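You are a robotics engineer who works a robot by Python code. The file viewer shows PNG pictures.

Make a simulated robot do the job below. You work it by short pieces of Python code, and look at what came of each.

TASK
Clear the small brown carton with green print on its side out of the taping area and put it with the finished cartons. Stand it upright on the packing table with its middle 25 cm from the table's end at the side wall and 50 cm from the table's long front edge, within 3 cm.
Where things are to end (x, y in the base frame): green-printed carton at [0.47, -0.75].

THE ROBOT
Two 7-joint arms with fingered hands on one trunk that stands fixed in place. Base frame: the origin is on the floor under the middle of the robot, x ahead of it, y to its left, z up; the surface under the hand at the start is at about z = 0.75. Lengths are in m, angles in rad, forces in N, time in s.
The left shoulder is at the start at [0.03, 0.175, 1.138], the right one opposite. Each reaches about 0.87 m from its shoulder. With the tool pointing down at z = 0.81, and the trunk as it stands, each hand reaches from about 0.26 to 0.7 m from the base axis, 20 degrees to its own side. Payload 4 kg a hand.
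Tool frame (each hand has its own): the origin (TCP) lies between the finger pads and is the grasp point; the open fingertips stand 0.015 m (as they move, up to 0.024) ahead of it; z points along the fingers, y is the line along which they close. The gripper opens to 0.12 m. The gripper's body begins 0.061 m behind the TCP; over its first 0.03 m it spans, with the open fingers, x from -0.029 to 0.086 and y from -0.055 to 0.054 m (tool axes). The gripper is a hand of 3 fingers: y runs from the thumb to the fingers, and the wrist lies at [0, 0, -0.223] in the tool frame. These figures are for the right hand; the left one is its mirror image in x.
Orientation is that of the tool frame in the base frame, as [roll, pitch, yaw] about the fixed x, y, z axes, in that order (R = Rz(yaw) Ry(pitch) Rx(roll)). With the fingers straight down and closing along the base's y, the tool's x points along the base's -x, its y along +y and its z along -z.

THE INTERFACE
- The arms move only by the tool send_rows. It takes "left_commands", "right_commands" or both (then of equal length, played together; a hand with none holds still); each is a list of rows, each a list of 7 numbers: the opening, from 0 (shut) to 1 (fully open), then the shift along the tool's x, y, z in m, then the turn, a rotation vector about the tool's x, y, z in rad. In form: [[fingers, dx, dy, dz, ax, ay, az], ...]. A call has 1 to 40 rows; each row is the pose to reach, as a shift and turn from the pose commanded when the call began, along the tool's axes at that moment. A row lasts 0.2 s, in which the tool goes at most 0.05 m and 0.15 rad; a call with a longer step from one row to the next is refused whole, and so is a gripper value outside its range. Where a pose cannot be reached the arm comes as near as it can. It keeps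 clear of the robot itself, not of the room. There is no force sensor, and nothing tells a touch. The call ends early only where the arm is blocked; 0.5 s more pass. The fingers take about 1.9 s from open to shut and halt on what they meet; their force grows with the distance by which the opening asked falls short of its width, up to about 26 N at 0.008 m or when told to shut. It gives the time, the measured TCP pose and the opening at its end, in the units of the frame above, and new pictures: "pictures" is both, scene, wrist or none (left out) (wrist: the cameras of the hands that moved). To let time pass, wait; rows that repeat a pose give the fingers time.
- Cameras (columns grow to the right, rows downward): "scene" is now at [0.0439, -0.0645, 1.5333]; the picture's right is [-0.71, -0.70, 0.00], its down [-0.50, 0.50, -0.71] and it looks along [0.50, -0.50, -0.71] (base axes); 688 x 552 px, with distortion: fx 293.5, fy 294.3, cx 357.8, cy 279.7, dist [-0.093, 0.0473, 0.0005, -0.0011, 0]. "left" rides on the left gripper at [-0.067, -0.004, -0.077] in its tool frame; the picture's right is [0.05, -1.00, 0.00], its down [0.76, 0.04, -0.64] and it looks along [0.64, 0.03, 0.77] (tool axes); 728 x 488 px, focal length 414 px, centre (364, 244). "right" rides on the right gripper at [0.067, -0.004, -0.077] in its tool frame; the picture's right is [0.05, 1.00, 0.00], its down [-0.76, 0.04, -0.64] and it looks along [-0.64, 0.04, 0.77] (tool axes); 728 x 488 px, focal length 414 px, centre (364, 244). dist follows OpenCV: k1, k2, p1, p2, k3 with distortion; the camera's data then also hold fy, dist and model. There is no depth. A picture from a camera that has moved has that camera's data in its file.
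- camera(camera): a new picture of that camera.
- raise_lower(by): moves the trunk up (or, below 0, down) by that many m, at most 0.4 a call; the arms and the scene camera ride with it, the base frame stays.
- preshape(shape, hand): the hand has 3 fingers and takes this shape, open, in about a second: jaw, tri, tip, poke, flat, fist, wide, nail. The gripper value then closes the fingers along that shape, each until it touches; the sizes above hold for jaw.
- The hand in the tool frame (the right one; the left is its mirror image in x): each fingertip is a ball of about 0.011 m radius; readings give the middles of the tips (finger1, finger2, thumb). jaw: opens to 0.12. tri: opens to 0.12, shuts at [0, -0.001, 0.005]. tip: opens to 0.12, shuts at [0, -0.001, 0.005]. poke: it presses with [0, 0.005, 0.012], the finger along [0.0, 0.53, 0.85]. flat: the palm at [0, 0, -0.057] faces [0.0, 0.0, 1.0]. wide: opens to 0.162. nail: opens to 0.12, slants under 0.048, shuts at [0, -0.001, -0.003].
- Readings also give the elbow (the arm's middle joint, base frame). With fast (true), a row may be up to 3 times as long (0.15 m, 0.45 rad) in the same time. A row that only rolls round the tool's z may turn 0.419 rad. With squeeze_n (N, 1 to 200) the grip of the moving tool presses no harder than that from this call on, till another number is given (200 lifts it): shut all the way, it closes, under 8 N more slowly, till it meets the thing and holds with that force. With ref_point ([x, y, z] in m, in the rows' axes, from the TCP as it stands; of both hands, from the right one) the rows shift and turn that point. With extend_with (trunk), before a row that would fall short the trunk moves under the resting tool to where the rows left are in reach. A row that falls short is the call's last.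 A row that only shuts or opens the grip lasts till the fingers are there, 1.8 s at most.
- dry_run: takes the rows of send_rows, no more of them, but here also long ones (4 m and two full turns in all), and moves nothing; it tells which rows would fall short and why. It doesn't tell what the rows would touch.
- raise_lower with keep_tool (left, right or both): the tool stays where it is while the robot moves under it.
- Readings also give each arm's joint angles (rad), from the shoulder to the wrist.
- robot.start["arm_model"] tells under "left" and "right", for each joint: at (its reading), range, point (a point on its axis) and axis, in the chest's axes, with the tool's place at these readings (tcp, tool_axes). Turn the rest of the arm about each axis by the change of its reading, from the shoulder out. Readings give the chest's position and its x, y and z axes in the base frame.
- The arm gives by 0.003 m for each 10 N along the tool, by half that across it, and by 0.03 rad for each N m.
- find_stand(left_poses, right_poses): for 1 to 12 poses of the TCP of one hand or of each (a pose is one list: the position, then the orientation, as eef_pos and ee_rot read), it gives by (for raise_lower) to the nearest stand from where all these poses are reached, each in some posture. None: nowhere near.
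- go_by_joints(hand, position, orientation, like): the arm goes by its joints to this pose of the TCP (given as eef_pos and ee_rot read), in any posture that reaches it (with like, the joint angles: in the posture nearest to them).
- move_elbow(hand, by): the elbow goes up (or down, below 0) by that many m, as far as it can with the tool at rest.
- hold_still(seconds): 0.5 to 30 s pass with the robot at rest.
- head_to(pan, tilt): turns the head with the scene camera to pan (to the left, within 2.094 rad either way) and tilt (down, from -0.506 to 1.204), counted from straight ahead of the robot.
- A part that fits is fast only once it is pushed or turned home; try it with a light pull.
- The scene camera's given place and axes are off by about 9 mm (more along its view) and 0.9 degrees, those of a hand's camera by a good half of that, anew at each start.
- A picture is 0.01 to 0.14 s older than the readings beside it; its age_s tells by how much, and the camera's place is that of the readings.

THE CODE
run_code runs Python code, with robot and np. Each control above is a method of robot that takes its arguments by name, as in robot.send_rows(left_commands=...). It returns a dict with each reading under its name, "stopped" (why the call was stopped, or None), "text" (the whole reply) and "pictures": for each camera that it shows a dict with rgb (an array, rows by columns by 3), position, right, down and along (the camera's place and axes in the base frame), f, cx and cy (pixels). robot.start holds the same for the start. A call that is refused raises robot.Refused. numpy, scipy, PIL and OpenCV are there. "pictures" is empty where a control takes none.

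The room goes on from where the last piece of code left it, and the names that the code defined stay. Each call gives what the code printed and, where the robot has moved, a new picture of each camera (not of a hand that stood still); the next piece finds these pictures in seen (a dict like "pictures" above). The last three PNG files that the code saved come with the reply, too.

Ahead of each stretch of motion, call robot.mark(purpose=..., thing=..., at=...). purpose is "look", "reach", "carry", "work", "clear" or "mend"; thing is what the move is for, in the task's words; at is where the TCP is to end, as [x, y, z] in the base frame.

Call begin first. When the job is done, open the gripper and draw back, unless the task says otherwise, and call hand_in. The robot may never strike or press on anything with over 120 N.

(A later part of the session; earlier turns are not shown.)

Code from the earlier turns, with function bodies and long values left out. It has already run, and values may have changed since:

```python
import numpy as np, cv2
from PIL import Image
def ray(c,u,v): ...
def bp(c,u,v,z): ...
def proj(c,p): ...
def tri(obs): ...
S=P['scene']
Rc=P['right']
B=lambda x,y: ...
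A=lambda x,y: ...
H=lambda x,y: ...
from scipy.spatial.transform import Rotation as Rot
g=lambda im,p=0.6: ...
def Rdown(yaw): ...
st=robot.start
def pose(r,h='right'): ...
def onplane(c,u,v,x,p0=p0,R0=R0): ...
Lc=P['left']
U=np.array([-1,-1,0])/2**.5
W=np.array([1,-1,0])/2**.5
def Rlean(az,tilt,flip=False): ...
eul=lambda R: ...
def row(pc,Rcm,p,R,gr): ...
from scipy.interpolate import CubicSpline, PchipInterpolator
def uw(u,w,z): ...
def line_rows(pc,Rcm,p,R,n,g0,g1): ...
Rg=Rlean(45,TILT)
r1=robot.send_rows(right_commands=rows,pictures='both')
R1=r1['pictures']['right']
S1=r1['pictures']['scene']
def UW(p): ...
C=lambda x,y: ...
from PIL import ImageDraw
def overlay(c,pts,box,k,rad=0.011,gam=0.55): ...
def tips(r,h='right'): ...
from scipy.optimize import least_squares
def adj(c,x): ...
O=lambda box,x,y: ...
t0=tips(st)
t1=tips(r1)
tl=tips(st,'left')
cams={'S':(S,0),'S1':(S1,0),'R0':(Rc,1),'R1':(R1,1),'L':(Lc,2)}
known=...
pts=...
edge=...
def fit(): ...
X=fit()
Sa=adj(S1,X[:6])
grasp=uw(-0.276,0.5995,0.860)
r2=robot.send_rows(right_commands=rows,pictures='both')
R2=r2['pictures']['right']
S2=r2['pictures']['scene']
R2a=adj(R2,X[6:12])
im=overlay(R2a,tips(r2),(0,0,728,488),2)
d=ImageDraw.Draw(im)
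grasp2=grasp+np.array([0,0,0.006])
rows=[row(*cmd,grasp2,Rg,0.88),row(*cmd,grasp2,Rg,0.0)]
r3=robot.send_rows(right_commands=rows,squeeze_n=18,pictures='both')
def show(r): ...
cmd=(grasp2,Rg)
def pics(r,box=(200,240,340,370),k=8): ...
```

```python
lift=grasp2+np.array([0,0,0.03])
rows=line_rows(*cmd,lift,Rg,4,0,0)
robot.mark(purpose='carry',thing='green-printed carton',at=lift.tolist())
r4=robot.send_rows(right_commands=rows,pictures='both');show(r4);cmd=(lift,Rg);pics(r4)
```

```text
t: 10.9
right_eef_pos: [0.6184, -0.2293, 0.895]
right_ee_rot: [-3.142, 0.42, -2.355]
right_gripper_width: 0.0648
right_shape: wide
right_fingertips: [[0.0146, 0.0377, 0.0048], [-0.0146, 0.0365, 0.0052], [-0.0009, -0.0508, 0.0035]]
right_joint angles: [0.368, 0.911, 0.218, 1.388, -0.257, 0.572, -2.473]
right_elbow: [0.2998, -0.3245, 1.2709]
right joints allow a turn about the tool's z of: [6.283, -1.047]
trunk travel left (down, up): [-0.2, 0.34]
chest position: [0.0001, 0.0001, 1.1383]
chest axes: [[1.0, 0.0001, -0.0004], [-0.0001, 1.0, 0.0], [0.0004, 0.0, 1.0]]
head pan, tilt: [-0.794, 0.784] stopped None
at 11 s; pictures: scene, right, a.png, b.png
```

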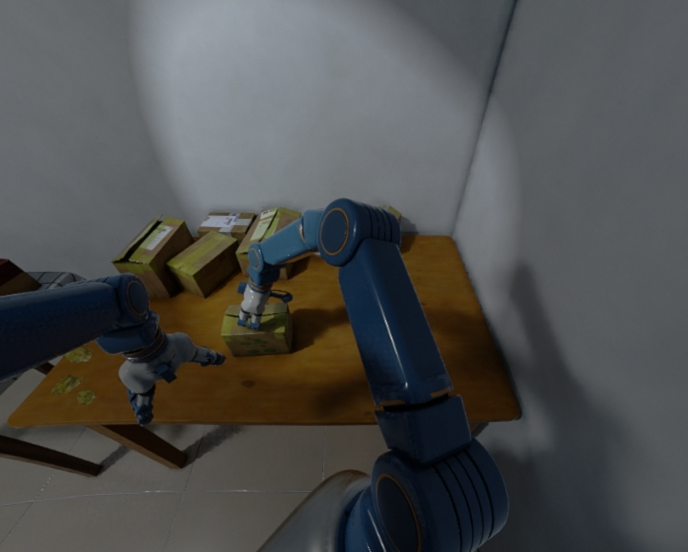

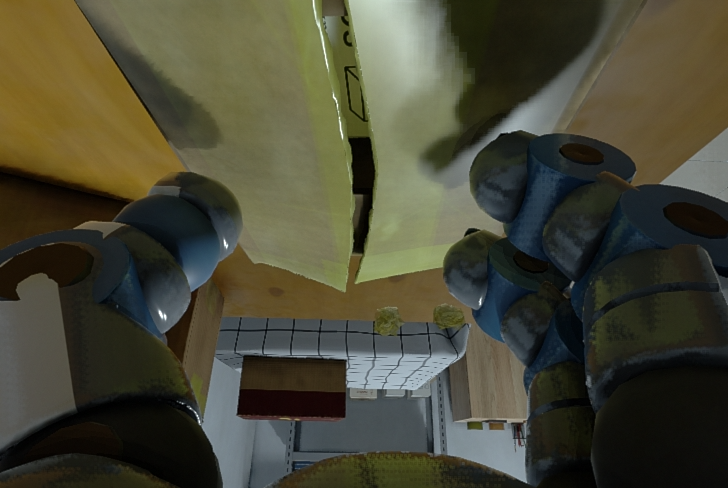

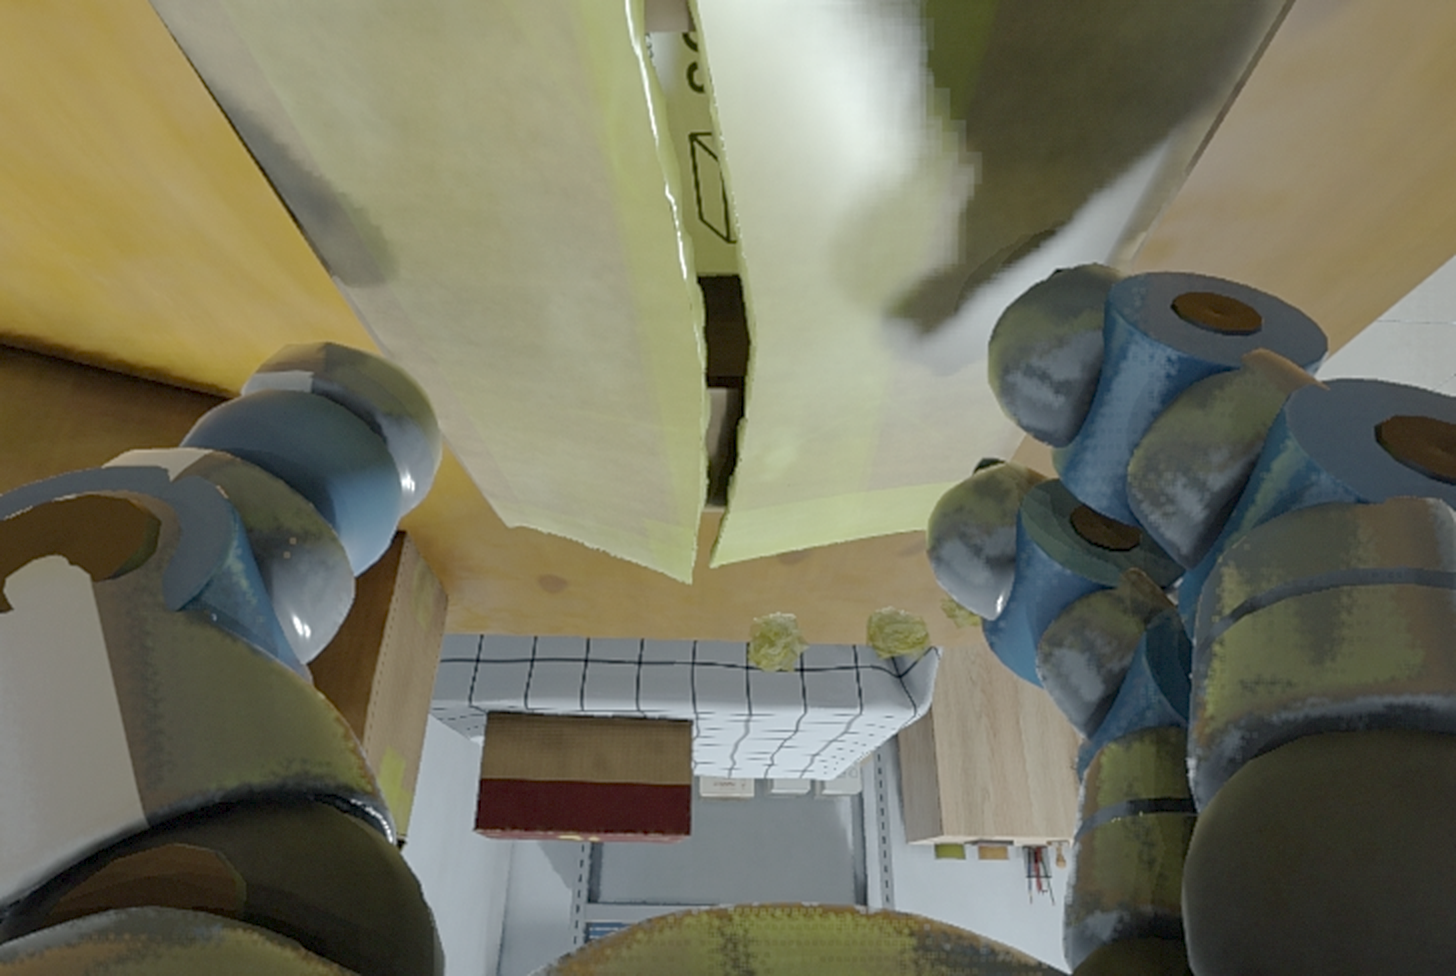

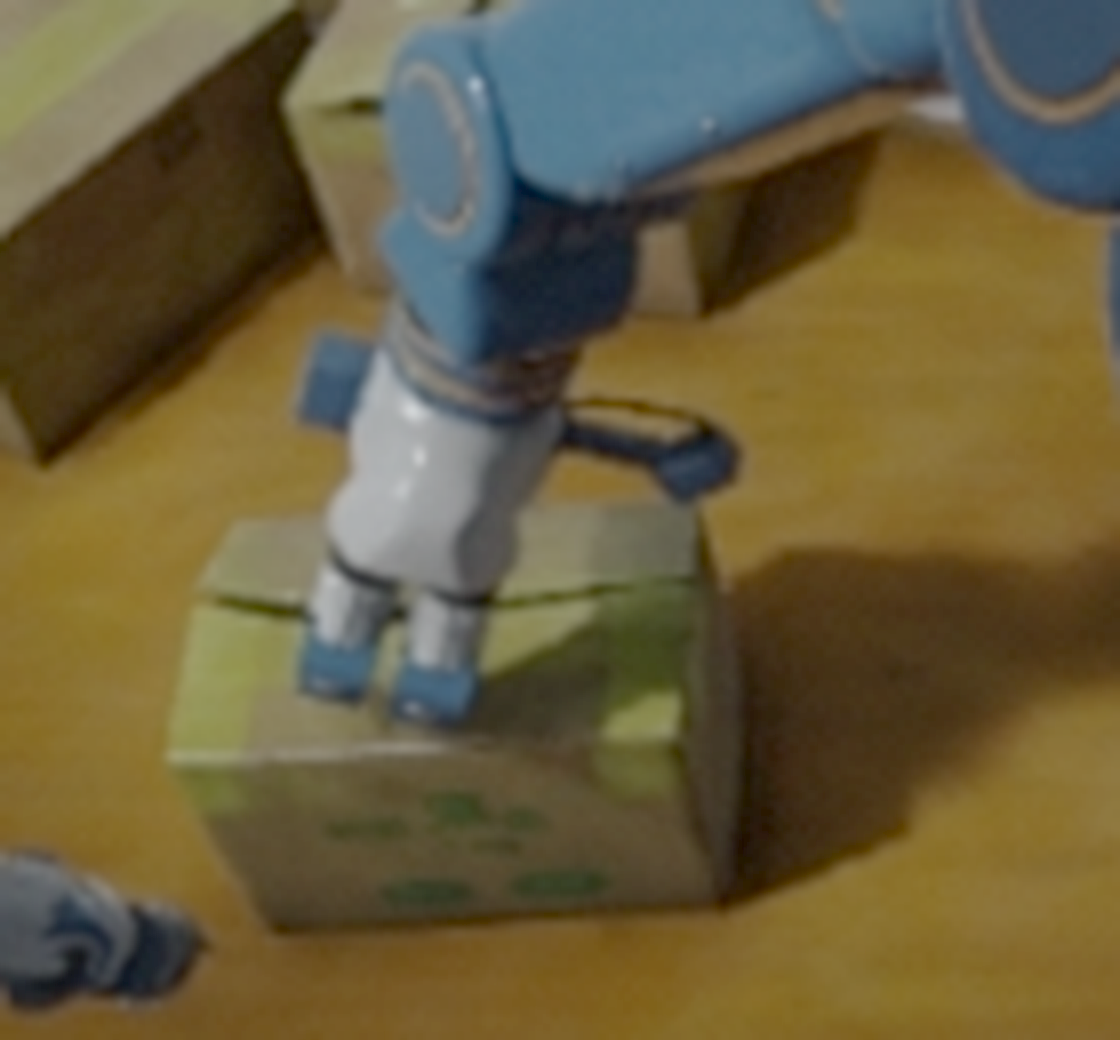

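```python
S4=adj(r4['pictures']['scene'],X[:6]);R4=adj(r4['pictures']['right'],X[6:12])
D=lambda x,y:(200+x/8-.5,240+y/8-.5)
print('now',[UW(bp(S4,*D(*q),0.867)) for q in [(168,762),(682,738),(695,497),(238,522)]],[UW(bp(S4,*D(*q),0.747)) for q in [(278,930),(725,906)]])
print('before',[UW(bp(S4,*D(*q),0.867)) for q in [(150,757),(657,757),(240,513)]],[UW(bp(S4,*D(*q),0.747)) for q in [(257,924),(700,926)]])
for z in (0.866,0.868):
  print('wrist',z,[UW(bp(R4,*H(*q),z))[:2] for q in [(152,0),(330,270),(508,527),(1292,0),(1140,255)]])
  print('wrist before',z,[UW(bp(R2a,*H(*q),z))[:2] for q in [(0,255),(230,472),(470,686),(1310,455),(965,695)]])
p4,Rm4=pose(r4)
for n,q in dict(distal=(1217,312),mid=(1425,445)).items(): print(n,onplane(R4,*H(*q),0.027,p4,Rm4))
rr=robot.camera(camera='right');print(rr['text'])
```

```text
now [array([-0.3561,  0.5433,  0.867 ]), array([-0.1795,  0.5541,  0.867 ]), array([-0.1924,  0.6627,  0.867 ]), array([-0.3635,  0.6506,  0.867 ])] [array([-0.3558,  0.5489,  0.747 ]), array([-0.1854,  0.5605,  0.747 ])]
before [array([-0.3631,  0.5453,  0.867 ]), array([-0.1868,  0.5463,  0.867 ]), array([-0.364,  0.655,  0.867])] [array([-0.3647,  0.5514,  0.747 ]), array([-0.1937,  0.5518,  0.747 ])]
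wrist 0.866 [array([-0.2366,  0.6599]), array([-0.2757,  0.6578]), array([-0.3671,  0.6509]), array([-0.2304,  0.5503]), array([-0.2654,  0.5475])]
wrist before 0.866 [array([-0.2332,  0.6571]), array([-0.2686,  0.658 ]), array([-0.3791,  0.6576]), array([-0.2561,  0.5432]), array([-0.3752,  0.5428])]
wrist 0.868 [array([-0.2352,  0.6584]), array([-0.2732,  0.6564]), array([-0.3623,  0.6497]), array([-0.2291,  0.5517]), array([-0.2633,  0.549 ])]
wrist before 0.868 [array([-0.2308,  0.6546]), array([-0.2644,  0.6554]), array([-0.3695,  0.655 ]), array([-0.2526,  0.5463]), array([-0.3658,  0.5458])]
distal [ 0.027   0.0467 -0.0055]
mid [ 0.027   0.054  -0.0275]
taken
at 13 s; pictures: none, as the robot has not moved
```

```python
R3=adj(r3['pictures']['right'],X[6:12]);p3,Rm3=pose(r3)
print('r3 near distal',onplane(R3,*H(1405,333),0.027,p3,Rm3),'far distal',onplane(R3,*H(1250,548),-0.003,p3,Rm3))
print('r3 thumb mid',onplane(R3,*H(80,550),0.014,p3,Rm3),'thumb distal ball',onplane(R3,*H(192,495),0,p3,Rm3))
print('r4 thumb mid',onplane(R4,*H(45,555),0.014,p4,Rm4),'thumb distal ball',onplane(R4,*H(290,495),0,p4,Rm4),'tip',onplane(R4,*H(340,440),0,p4,Rm4),'finger tips',onplane(R4,*H(1085,355),0.015,p4,Rm4),onplane(R4,*H(1005,540),-0.015,p4,Rm4))
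print('r4 far distal',onplane(R4,*H(1105,527),-0.003,p4,Rm4))
for z in (0.865,0.867,0.869):
  print('r3 edges',z,[UW(bp(R3,*H(*q),z))[:2] for q in [(0,130),(190,340),(470,647),(1456,262),(1200,475),(1000,632)]])
im=g(Image.fromarray(r3['pictures']['right']['rgb']),0.45)
im.crop((0,120,260,400)).resize((1040,1120),Image.LANCZOS).save('a.png')
im.crop((480,110,728,400)).resize((992,1160),Image.LANCZOS).save('b.png')
g(Image.fromarray(rr['pictures']['right']['rgb'])).save('c.png')
```

```text
r3 near distal [ 0.027   0.0625 -0.0087] far distal [-0.003   0.0612 -0.0081]
r3 thumb mid [ 0.014  -0.0567 -0.0313] thumb distal ball [ 0.     -0.0638 -0.0085]
r4 thumb mid [ 0.014  -0.0598 -0.0325] thumb distal ball [ 0.     -0.0534 -0.0082] tip [ 0.     -0.0514  0.0026] finger tips [0.015  0.0407 0.0055] [-0.015   0.0385  0.0043]
r4 far distal [-0.003   0.0454 -0.0055]
r3 edges 0.865 [array([-0.2291,  0.6567]), array([-0.2547,  0.6569]), array([-0.3737,  0.6574]), array([-0.2354,  0.5433]), array([-0.275 ,  0.5425]), array([-0.3472,  0.5434])]
r3 edges 0.867 [array([-0.2272,  0.6546]), array([-0.2517,  0.6548]), array([-0.3658,  0.6552]), array([-0.2332,  0.5459]), array([-0.2712,  0.5451]), array([-0.3404,  0.5459])]
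r3 edges 0.869 [array([-0.2253,  0.6524]), array([-0.2488,  0.6526]), array([-0.3579,  0.653 ]), array([-0.2311,  0.5485]), array([-0.2674,  0.5477]), array([-0.3336,  0.5485])]
at 13 s; pictures: a.png, b.png, c.png
```

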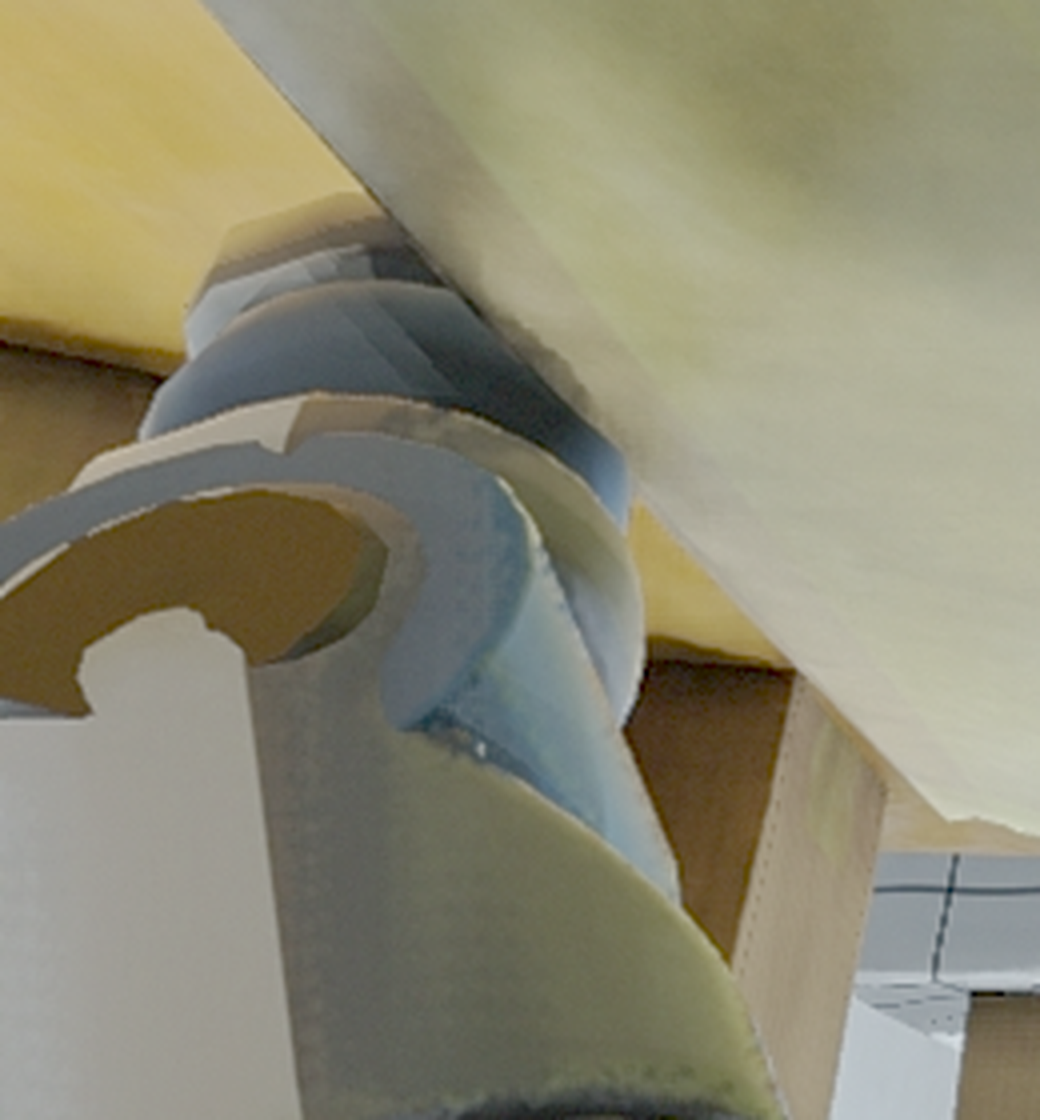

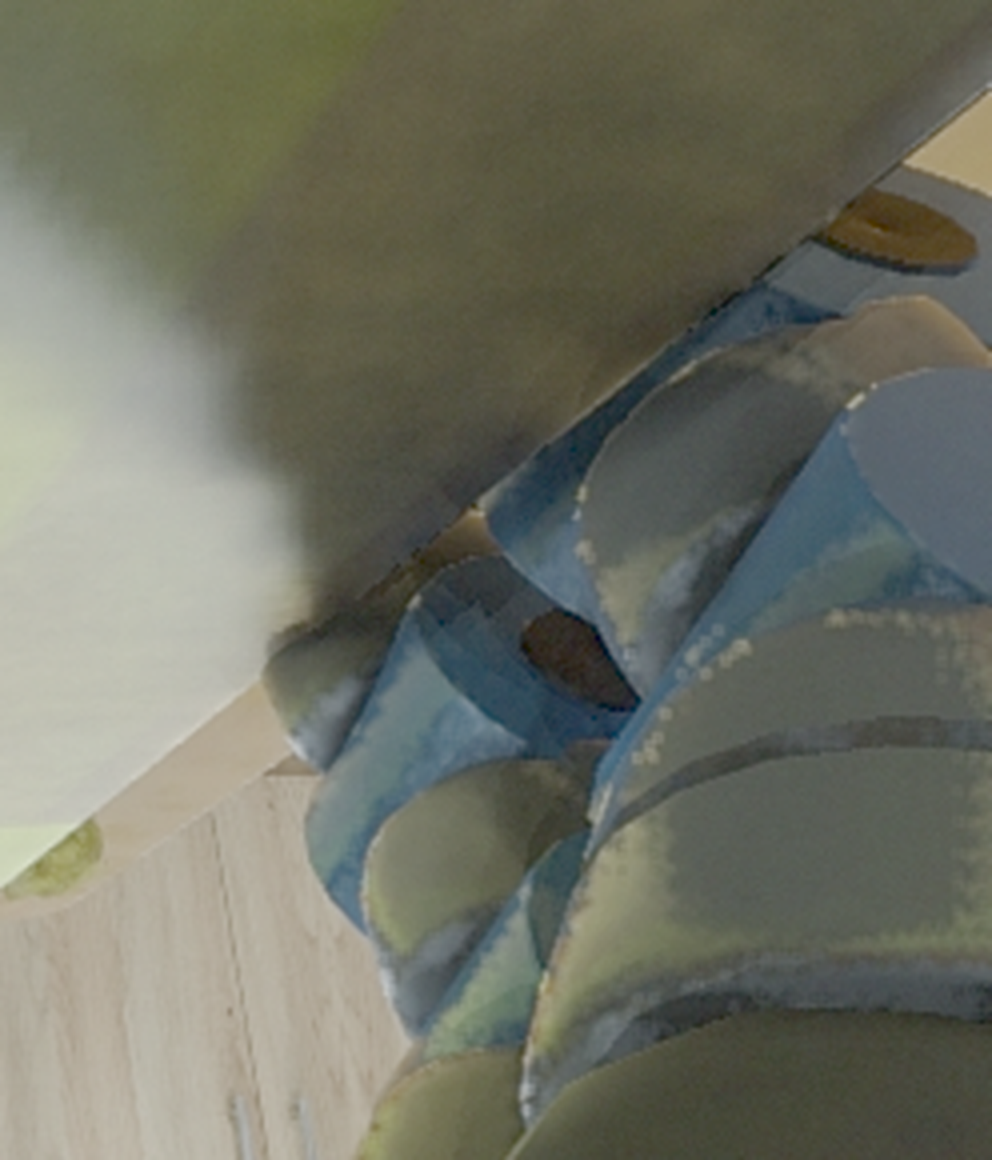

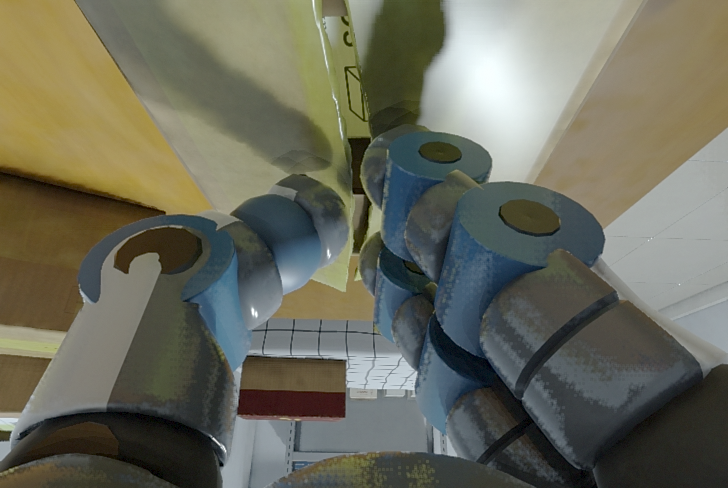

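```python
TILT=22;AZ=48.8
Rg=Rlean(AZ,TILT)
grasp=uw(-0.269,0.602,0.8605)
above=uw(-0.269,0.602,0.890)
rows=[row(*cmd,*cmd,0.93)]
rows+=line_rows(*cmd,above,Rg,3,0.93,0.93)
for s in (0.25,0.6,0.87,1): rows.append(row(*cmd,above+(grasp-above)*s,Rg,0.93))
robot.mark(purpose='mend',thing='green-printed carton',at=grasp.tolist())
r5=robot.send_rows(right_commands=rows,pictures='both');show(r5);cmd=(grasp,Rg);pics(r5)
print(UW(pose(r5)[0]))
```

```text
t: 16.8
right_eef_pos: [0.6136, -0.2354, 0.8594]
right_ee_rot: [3.14, 0.389, -2.293]
right_gripper_width: 0.1502
right_shape: wide
right_fingertips: [[0.0143, 0.0842, -0.0045], [-0.0149, 0.0843, -0.0042], [0.0004, -0.086, -0.0069]]
right_joint angles: [0.393, 0.991, 0.222, 1.332, -0.29, 0.59, -2.536]
right_elbow: [0.3057, -0.3277, 1.2462]
right joints allow a turn about the tool's z of: [6.283, -0.873]
trunk travel left (down, up): [-0.2, 0.34]
chest position: [0.0002, -0.0, 1.1383]
chest axes: [[1.0, 0.0, -0.0005], [0.0, 1.0, 0.0001], [0.0005, -0.0001, 1.0]]
head pan, tilt: [-0.794, 0.784] stopped None
[-0.2674  0.6003  0.8594]
at 17 s; pictures: scene, right, a.png, b.png
```

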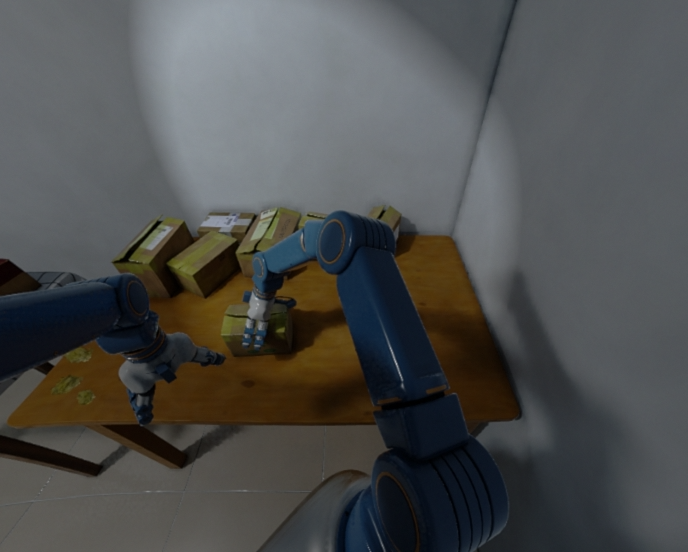

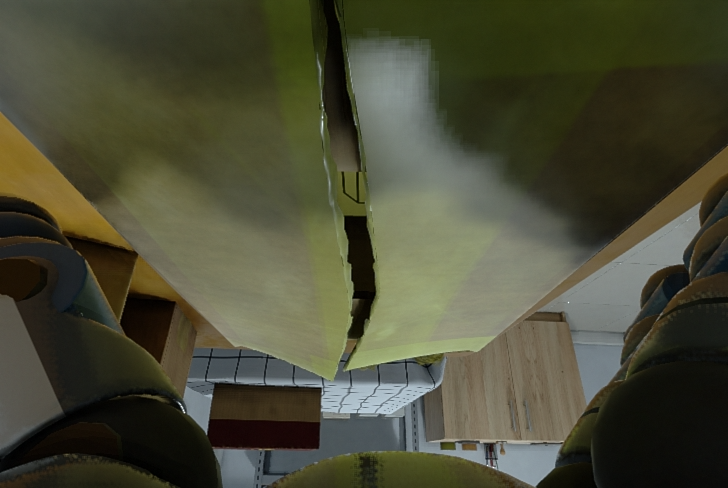

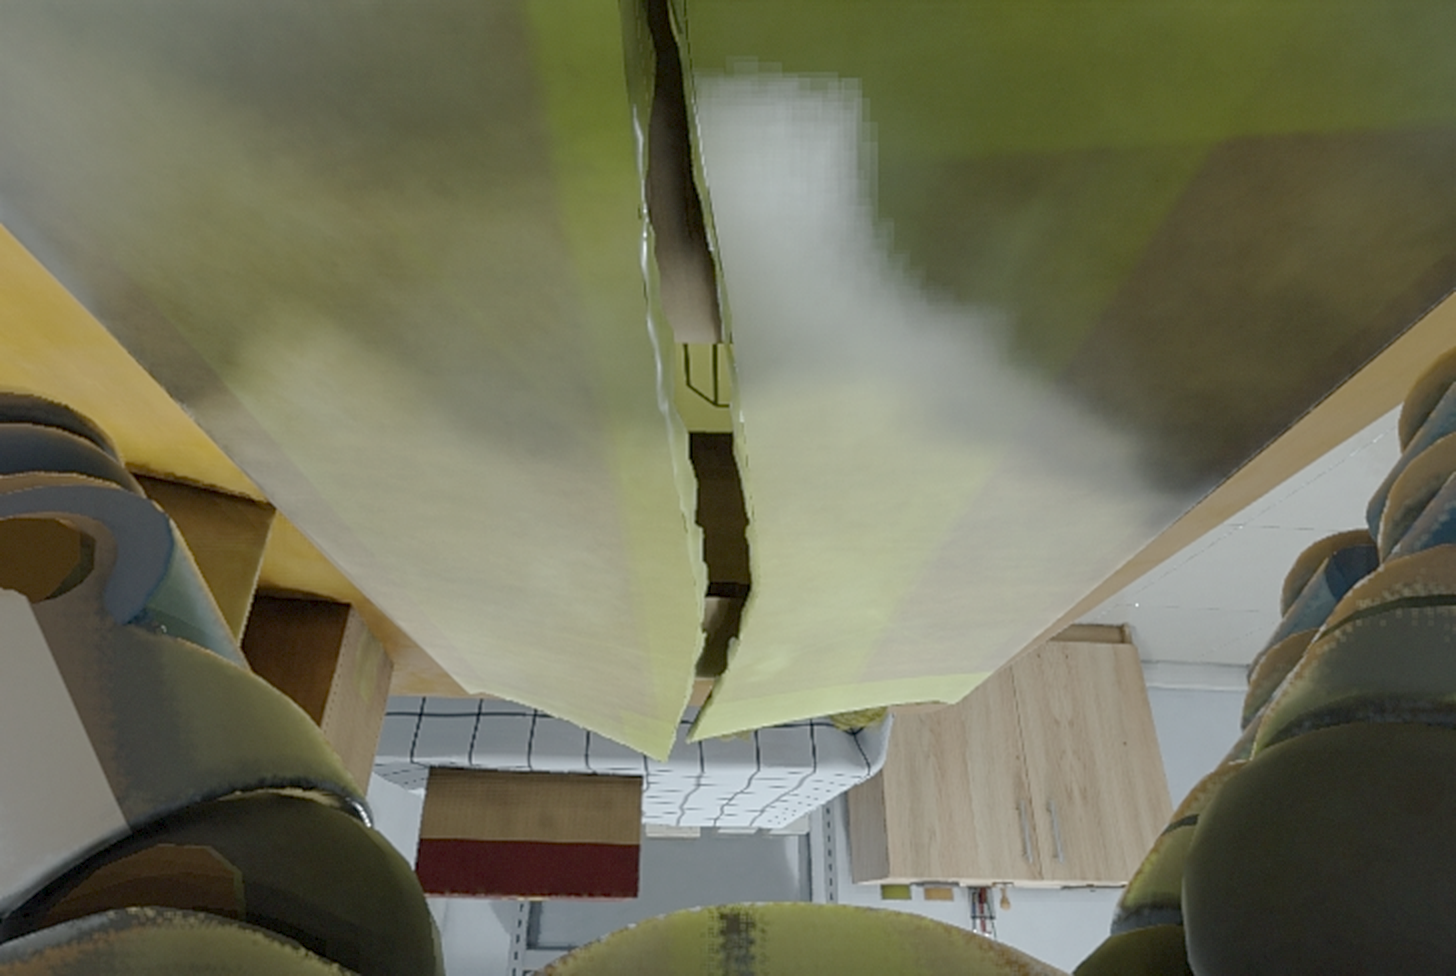

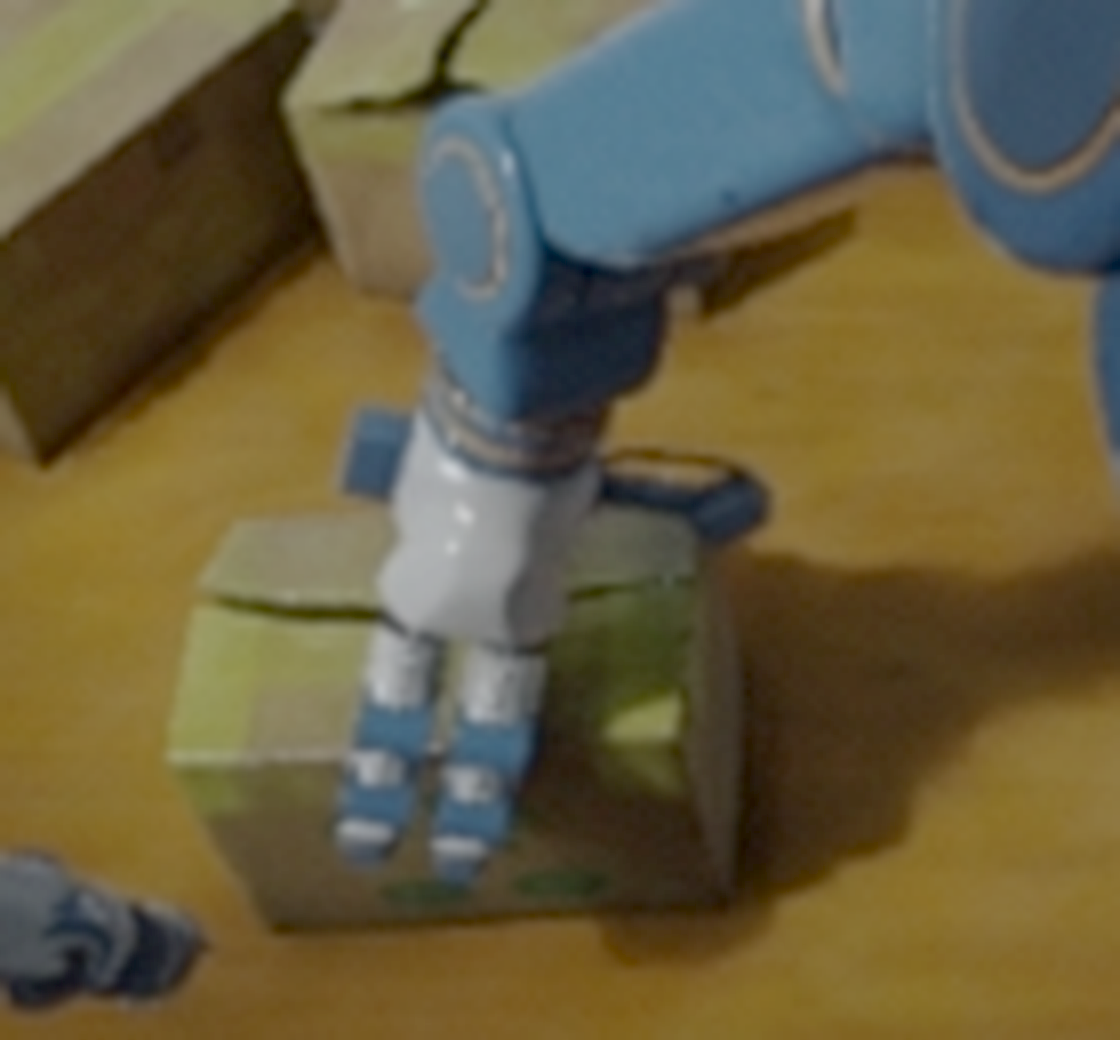

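```python
robot.mark(purpose='mend',thing='green-printed carton',at=grasp.tolist())
r6=robot.send_rows(right_commands=[[0,0,0,0,0,0,0]],squeeze_n=26,pictures='both');show(r6);pics(r6)
print(UW(pose(r6)[0]))
```

```text
t: 18.7
right_eef_pos: [0.6133, -0.2353, 0.8598]
right_ee_rot: [3.14, 0.389, -2.293]
right_gripper_width: 0.1145
right_shape: wide
right_fingertips: [[0.0148, 0.0713, 0.0033], [-0.0151, 0.0637, 0.0051], [0.0007, -0.0701, 0.0033]]
right_joint angles: [0.391, 0.988, 0.22, 1.335, -0.29, 0.588, -2.534]
right_elbow: [0.3053, -0.3271, 1.2465]
right joints allow a turn about the tool's z of: [6.283, -0.873]
trunk travel left (down, up): [-0.2, 0.34]
chest position: [0.0001, -0.0, 1.1383]
chest axes: [[1.0, 0.0, -0.0005], [0.0, 1.0, 0.0], [0.0005, 0.0, 1.0]]
head pan, tilt: [-0.794, 0.784] stopped None
[-0.2673  0.6001  0.8598]
at 19 s; pictures: scene, right, a.png, b.png
```

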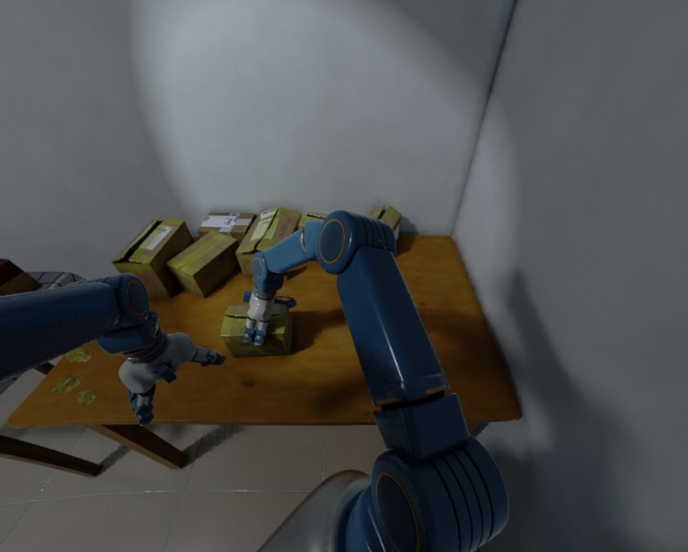

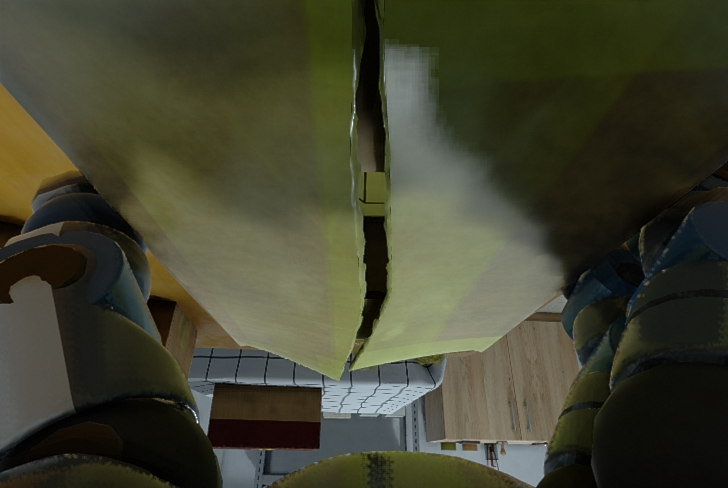

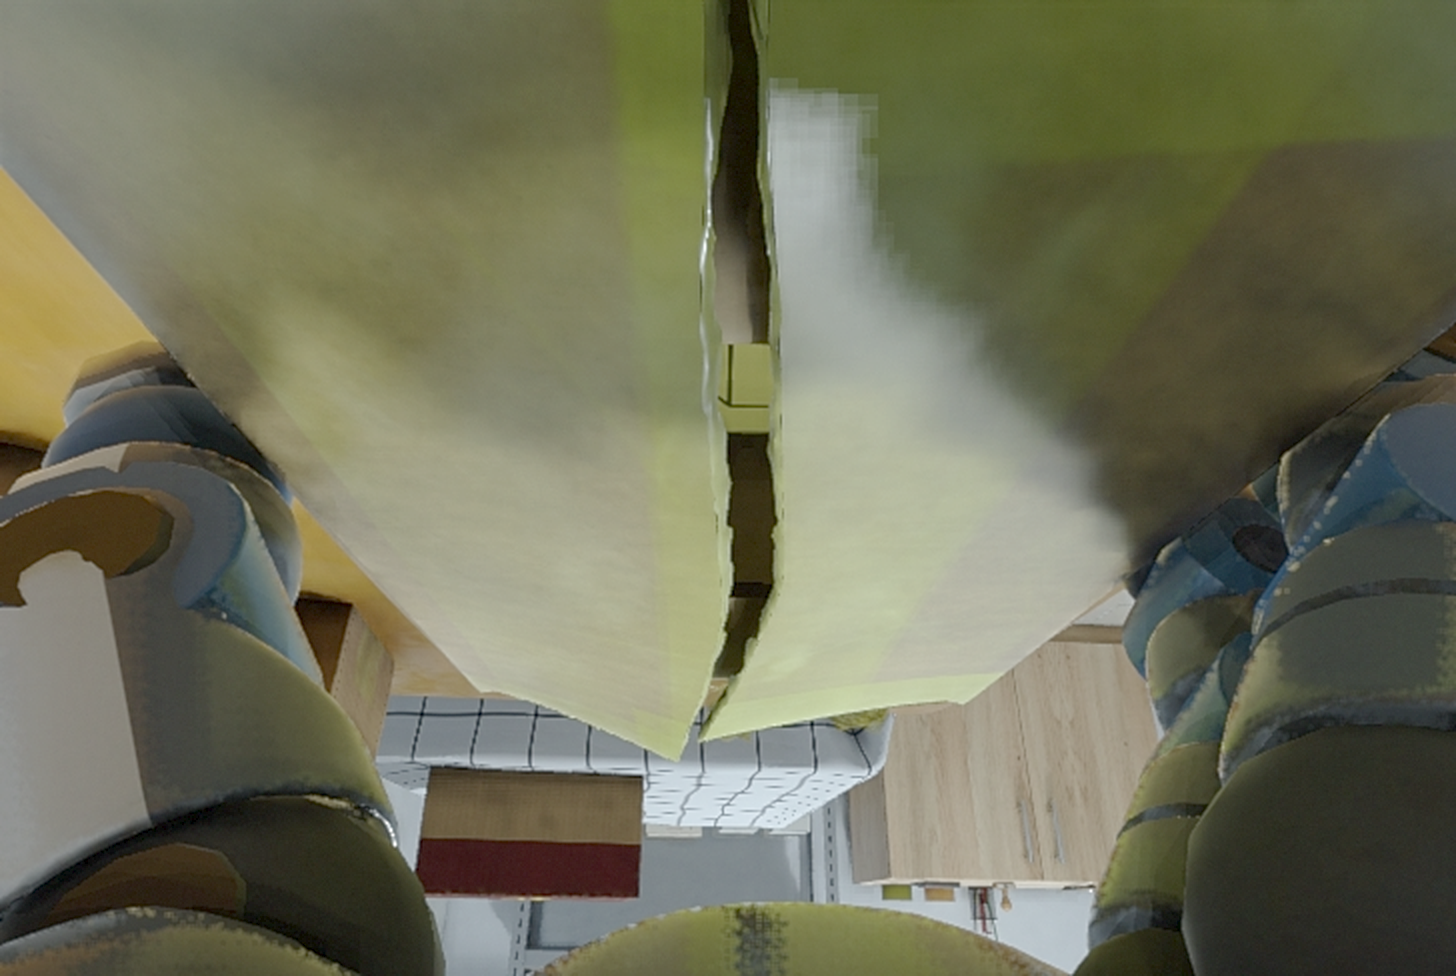

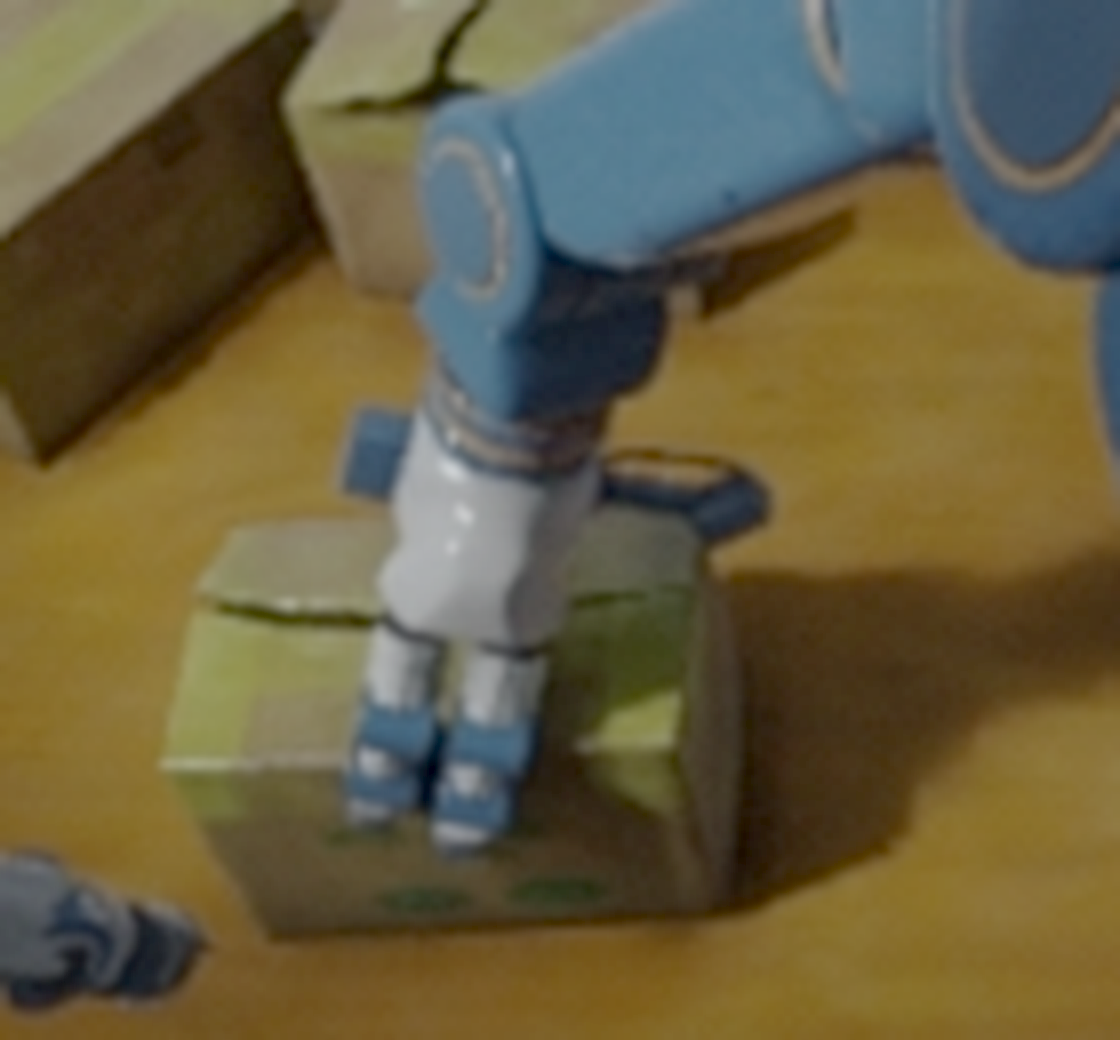

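```python
lift=grasp+np.array([0,0,0.02])
rows=[row(*cmd,grasp+np.array([0,0,h]),Rg,0) for h in (0.002,0.005,0.009,0.014,0.018,0.02)]
robot.mark(purpose='carry',thing='green-printed carton',at=lift.tolist())
r7=robot.send_rows(right_commands=rows,pictures='both');show(r7);cmd=(lift,Rg);pics(r7)
```

```text
t: 20.4
right_eef_pos: [0.6147, -0.2348, 0.8789]
right_ee_rot: [3.14, 0.39, -2.294]
right_gripper_width: 0.1122
right_shape: wide
right_fingertips: [[0.0154, 0.0645, 0.0048], [-0.015, 0.063, 0.005], [-0.0005, -0.0647, 0.005]]
right_joint angles: [0.361, 0.949, 0.19, 1.344, -0.237, 0.613, -2.557]
right_elbow: [0.3052, -0.3236, 1.2604]
right joints allow a turn about the tool's z of: [6.283, -0.873]
trunk travel left (down, up): [-0.2, 0.34]
chest position: [0.0005, -0.0, 1.1386]
chest axes: [[1.0, 0.0, -0.0008], [0.0, 1.0, 0.0001], [0.0008, -0.0001, 1.0]]
head pan, tilt: [-0.794, 0.784] stopped None
at 20 s; pictures: scene, right, a.png, b.png
```

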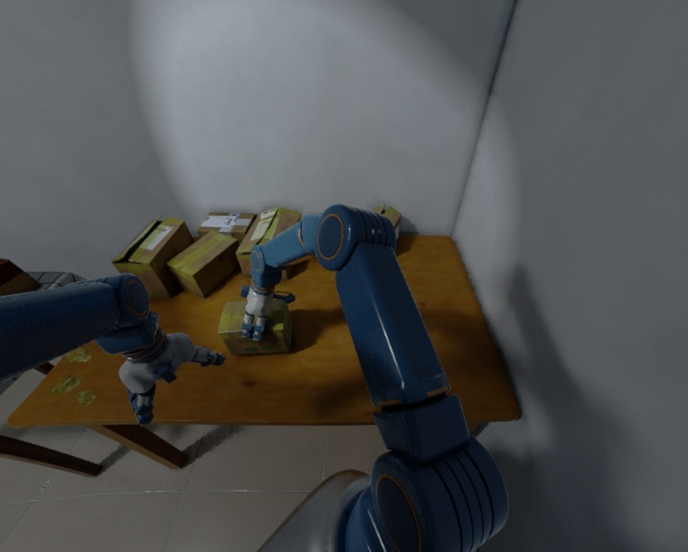

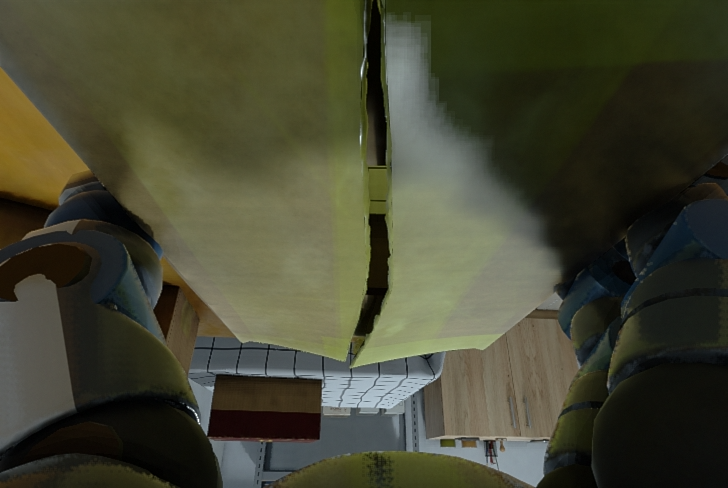

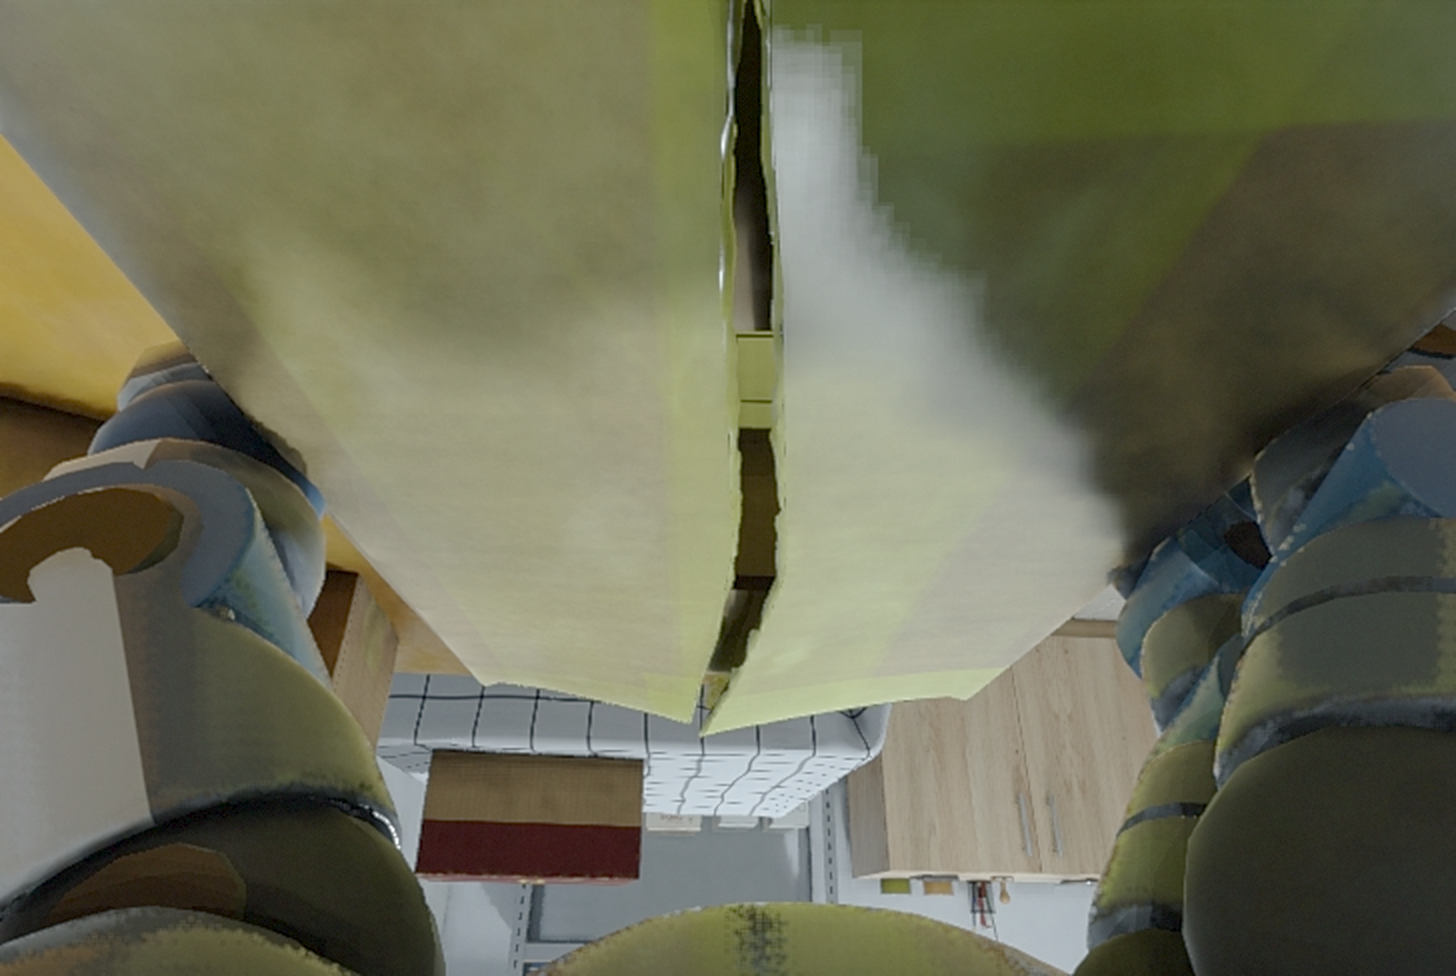

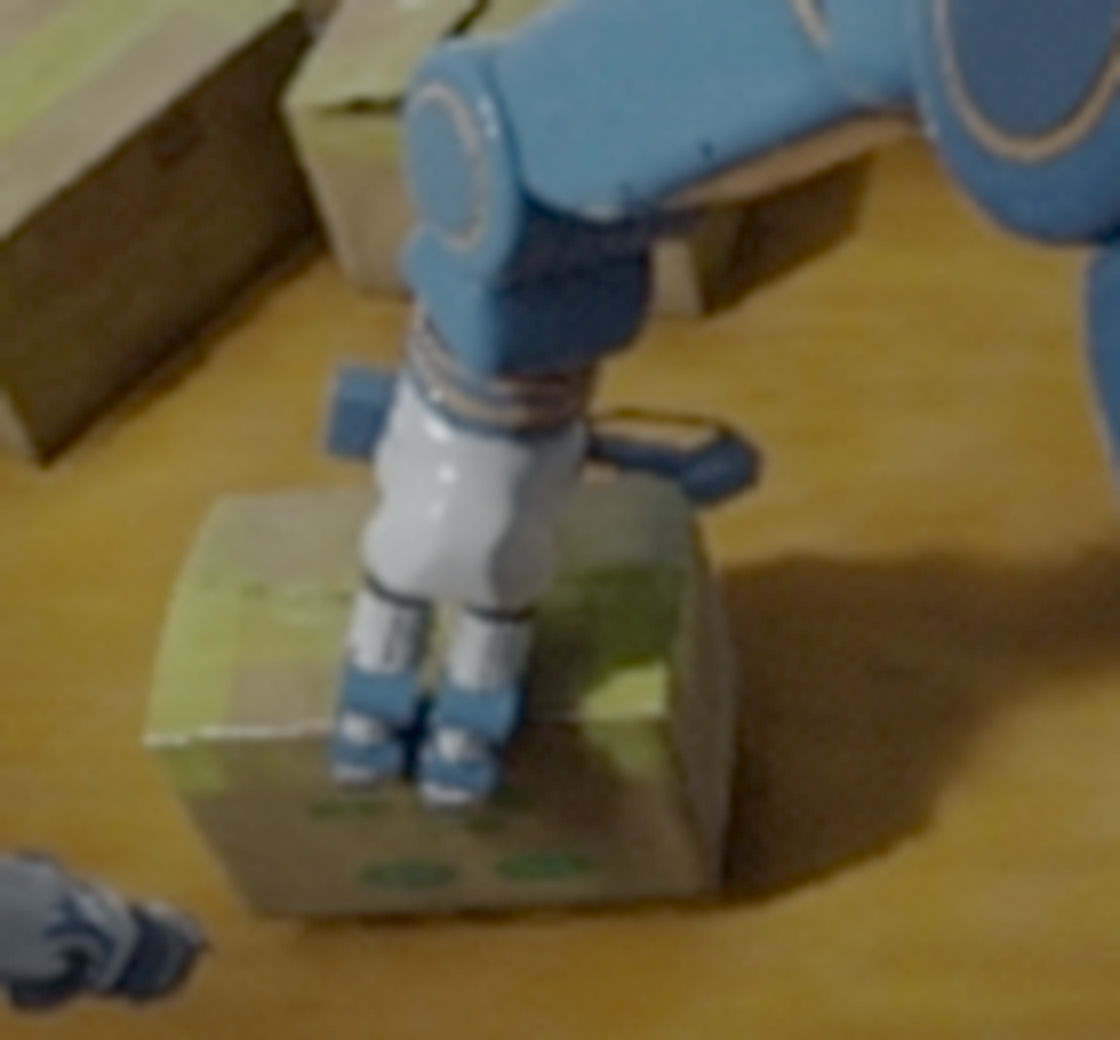

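```python
Sc=adj(S,X[:6])
tape=np.array([UW(bp(Sc,*A(*p),0.805))[:2] for p in [(1215,512),(1235,508),(1258,518),(1275,580),(1330,630),(1338,680),(1280,722),(1215,705),(1185,650),(1200,548)]]);print(tape)
def dens(poly,close=False):
    poly=list(map(np.array,poly));poly=poly+([poly[0]] if close else [])
    return np.concatenate([np.linspace(a,b,30) for a,b in zip(poly,poly[1:])])
obs={'tape':dens(tape,True),'big':dens([(-0.417,0.895),(-0.246,0.879),(-0.22,1.05)]),'exp':dens([(-0.2,1.01),(-0.011,0.968),(0.0,1.03)]),'5th':dens([(0.048,1.013),(0.133,0.979),(0.19,1.12)])}
K=np.array([(-0.269,0.602,0.8805,48.8),(-0.165,0.700,0.889,21),(-0.04,0.780,0.890,-9),(0.085,0.828,0.888,-33),(0.199,0.855,0.880,-47)])
sK=np.r_[0,np.cumsum(np.linalg.norm(np.diff(K[:,:2],axis=0),axis=1))];sp=CubicSpline(sK/sK[-1],K,bc_type='natural')
N=24;path=[]
for i in range(1,N+1):
    s=i/N;s=0.2*s+0.8*(3*s*s-2*s**3);path.append(sp(s))
def clear(k):
    a=np.radians(k[3]);d=np.array([np.cos(a),np.sin(a),0]);d=np.array([d@U,d@W]);n=np.array([-d[1],d[0]]);o={}
    for nm,P_ in obs.items():
        q=P_-k[:2]-0.003*d;o[nm]=np.hypot(np.maximum(abs(q@d)-0.09,0),np.maximum(abs(q@n)-0.056,0)).min()
    return o
print({nm:round(min(clear(k)[nm] for k in path),3) for nm in obs},clear(path[-1]))
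rows=[row(*cmd,uw(*k[:3]),Rlean(k[3],TILT),0) for k in path]
print(np.linalg.norm(np.diff(np.array(rows)[:,1:4],axis=0),axis=1).max(),np.linalg.norm(np.diff(np.array(rows)[:,4:],axis=0),axis=1).max())
place=uw(0.199,0.855,0.859);Rp=Rlean(-47,TILT);print(place)
print(robot.dry_run(right_commands=rows+[row(*cmd,place,Rp,0),row(*cmd,place+0.006*W,Rp,0),row(*cmd,place+0.012*W,Rp,0)])['text'])
```

```text
[[0.1362 0.6896]
 [0.1528 0.6936]
 [0.1702 0.6831]
 [0.1762 0.6221]
 [0.2114 0.5762]
 [0.2105 0.5337]
 [0.1645 0.5008]
 [0.1203 0.5148]
 [0.1025 0.5603]
 [0.1211 0.6534]]
{'tape': np.float64(0.059), 'big': np.float64(0.085), 'exp': np.float64(0.064), '5th': np.float64(0.032)} {'tape': np.float64(0.07588367499307172), 'big': np.float64(0.37717137253242444), 'exp': np.float64(0.1580265811653895), '5th': np.float64(0.03198898222235256)}
0.031662958849187094 0.11148332510807234
[ 0.4639 -0.7453  0.859 ]
right hand would fall short: row 27 (row 27: the arm is stretched; short by 0.004 m and 0.0 rad; the last pose is in reach with the trunk moved by -0.05 m; with extend_with the robot looks for a place from which the rows are in reach)
right fingertips at the last pose, as now bent (base frame): [[0.511, -0.701, 0.848], [0.528, -0.722, 0.859], [0.425, -0.799, 0.853]]
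at 20 s; pictures: scene
```

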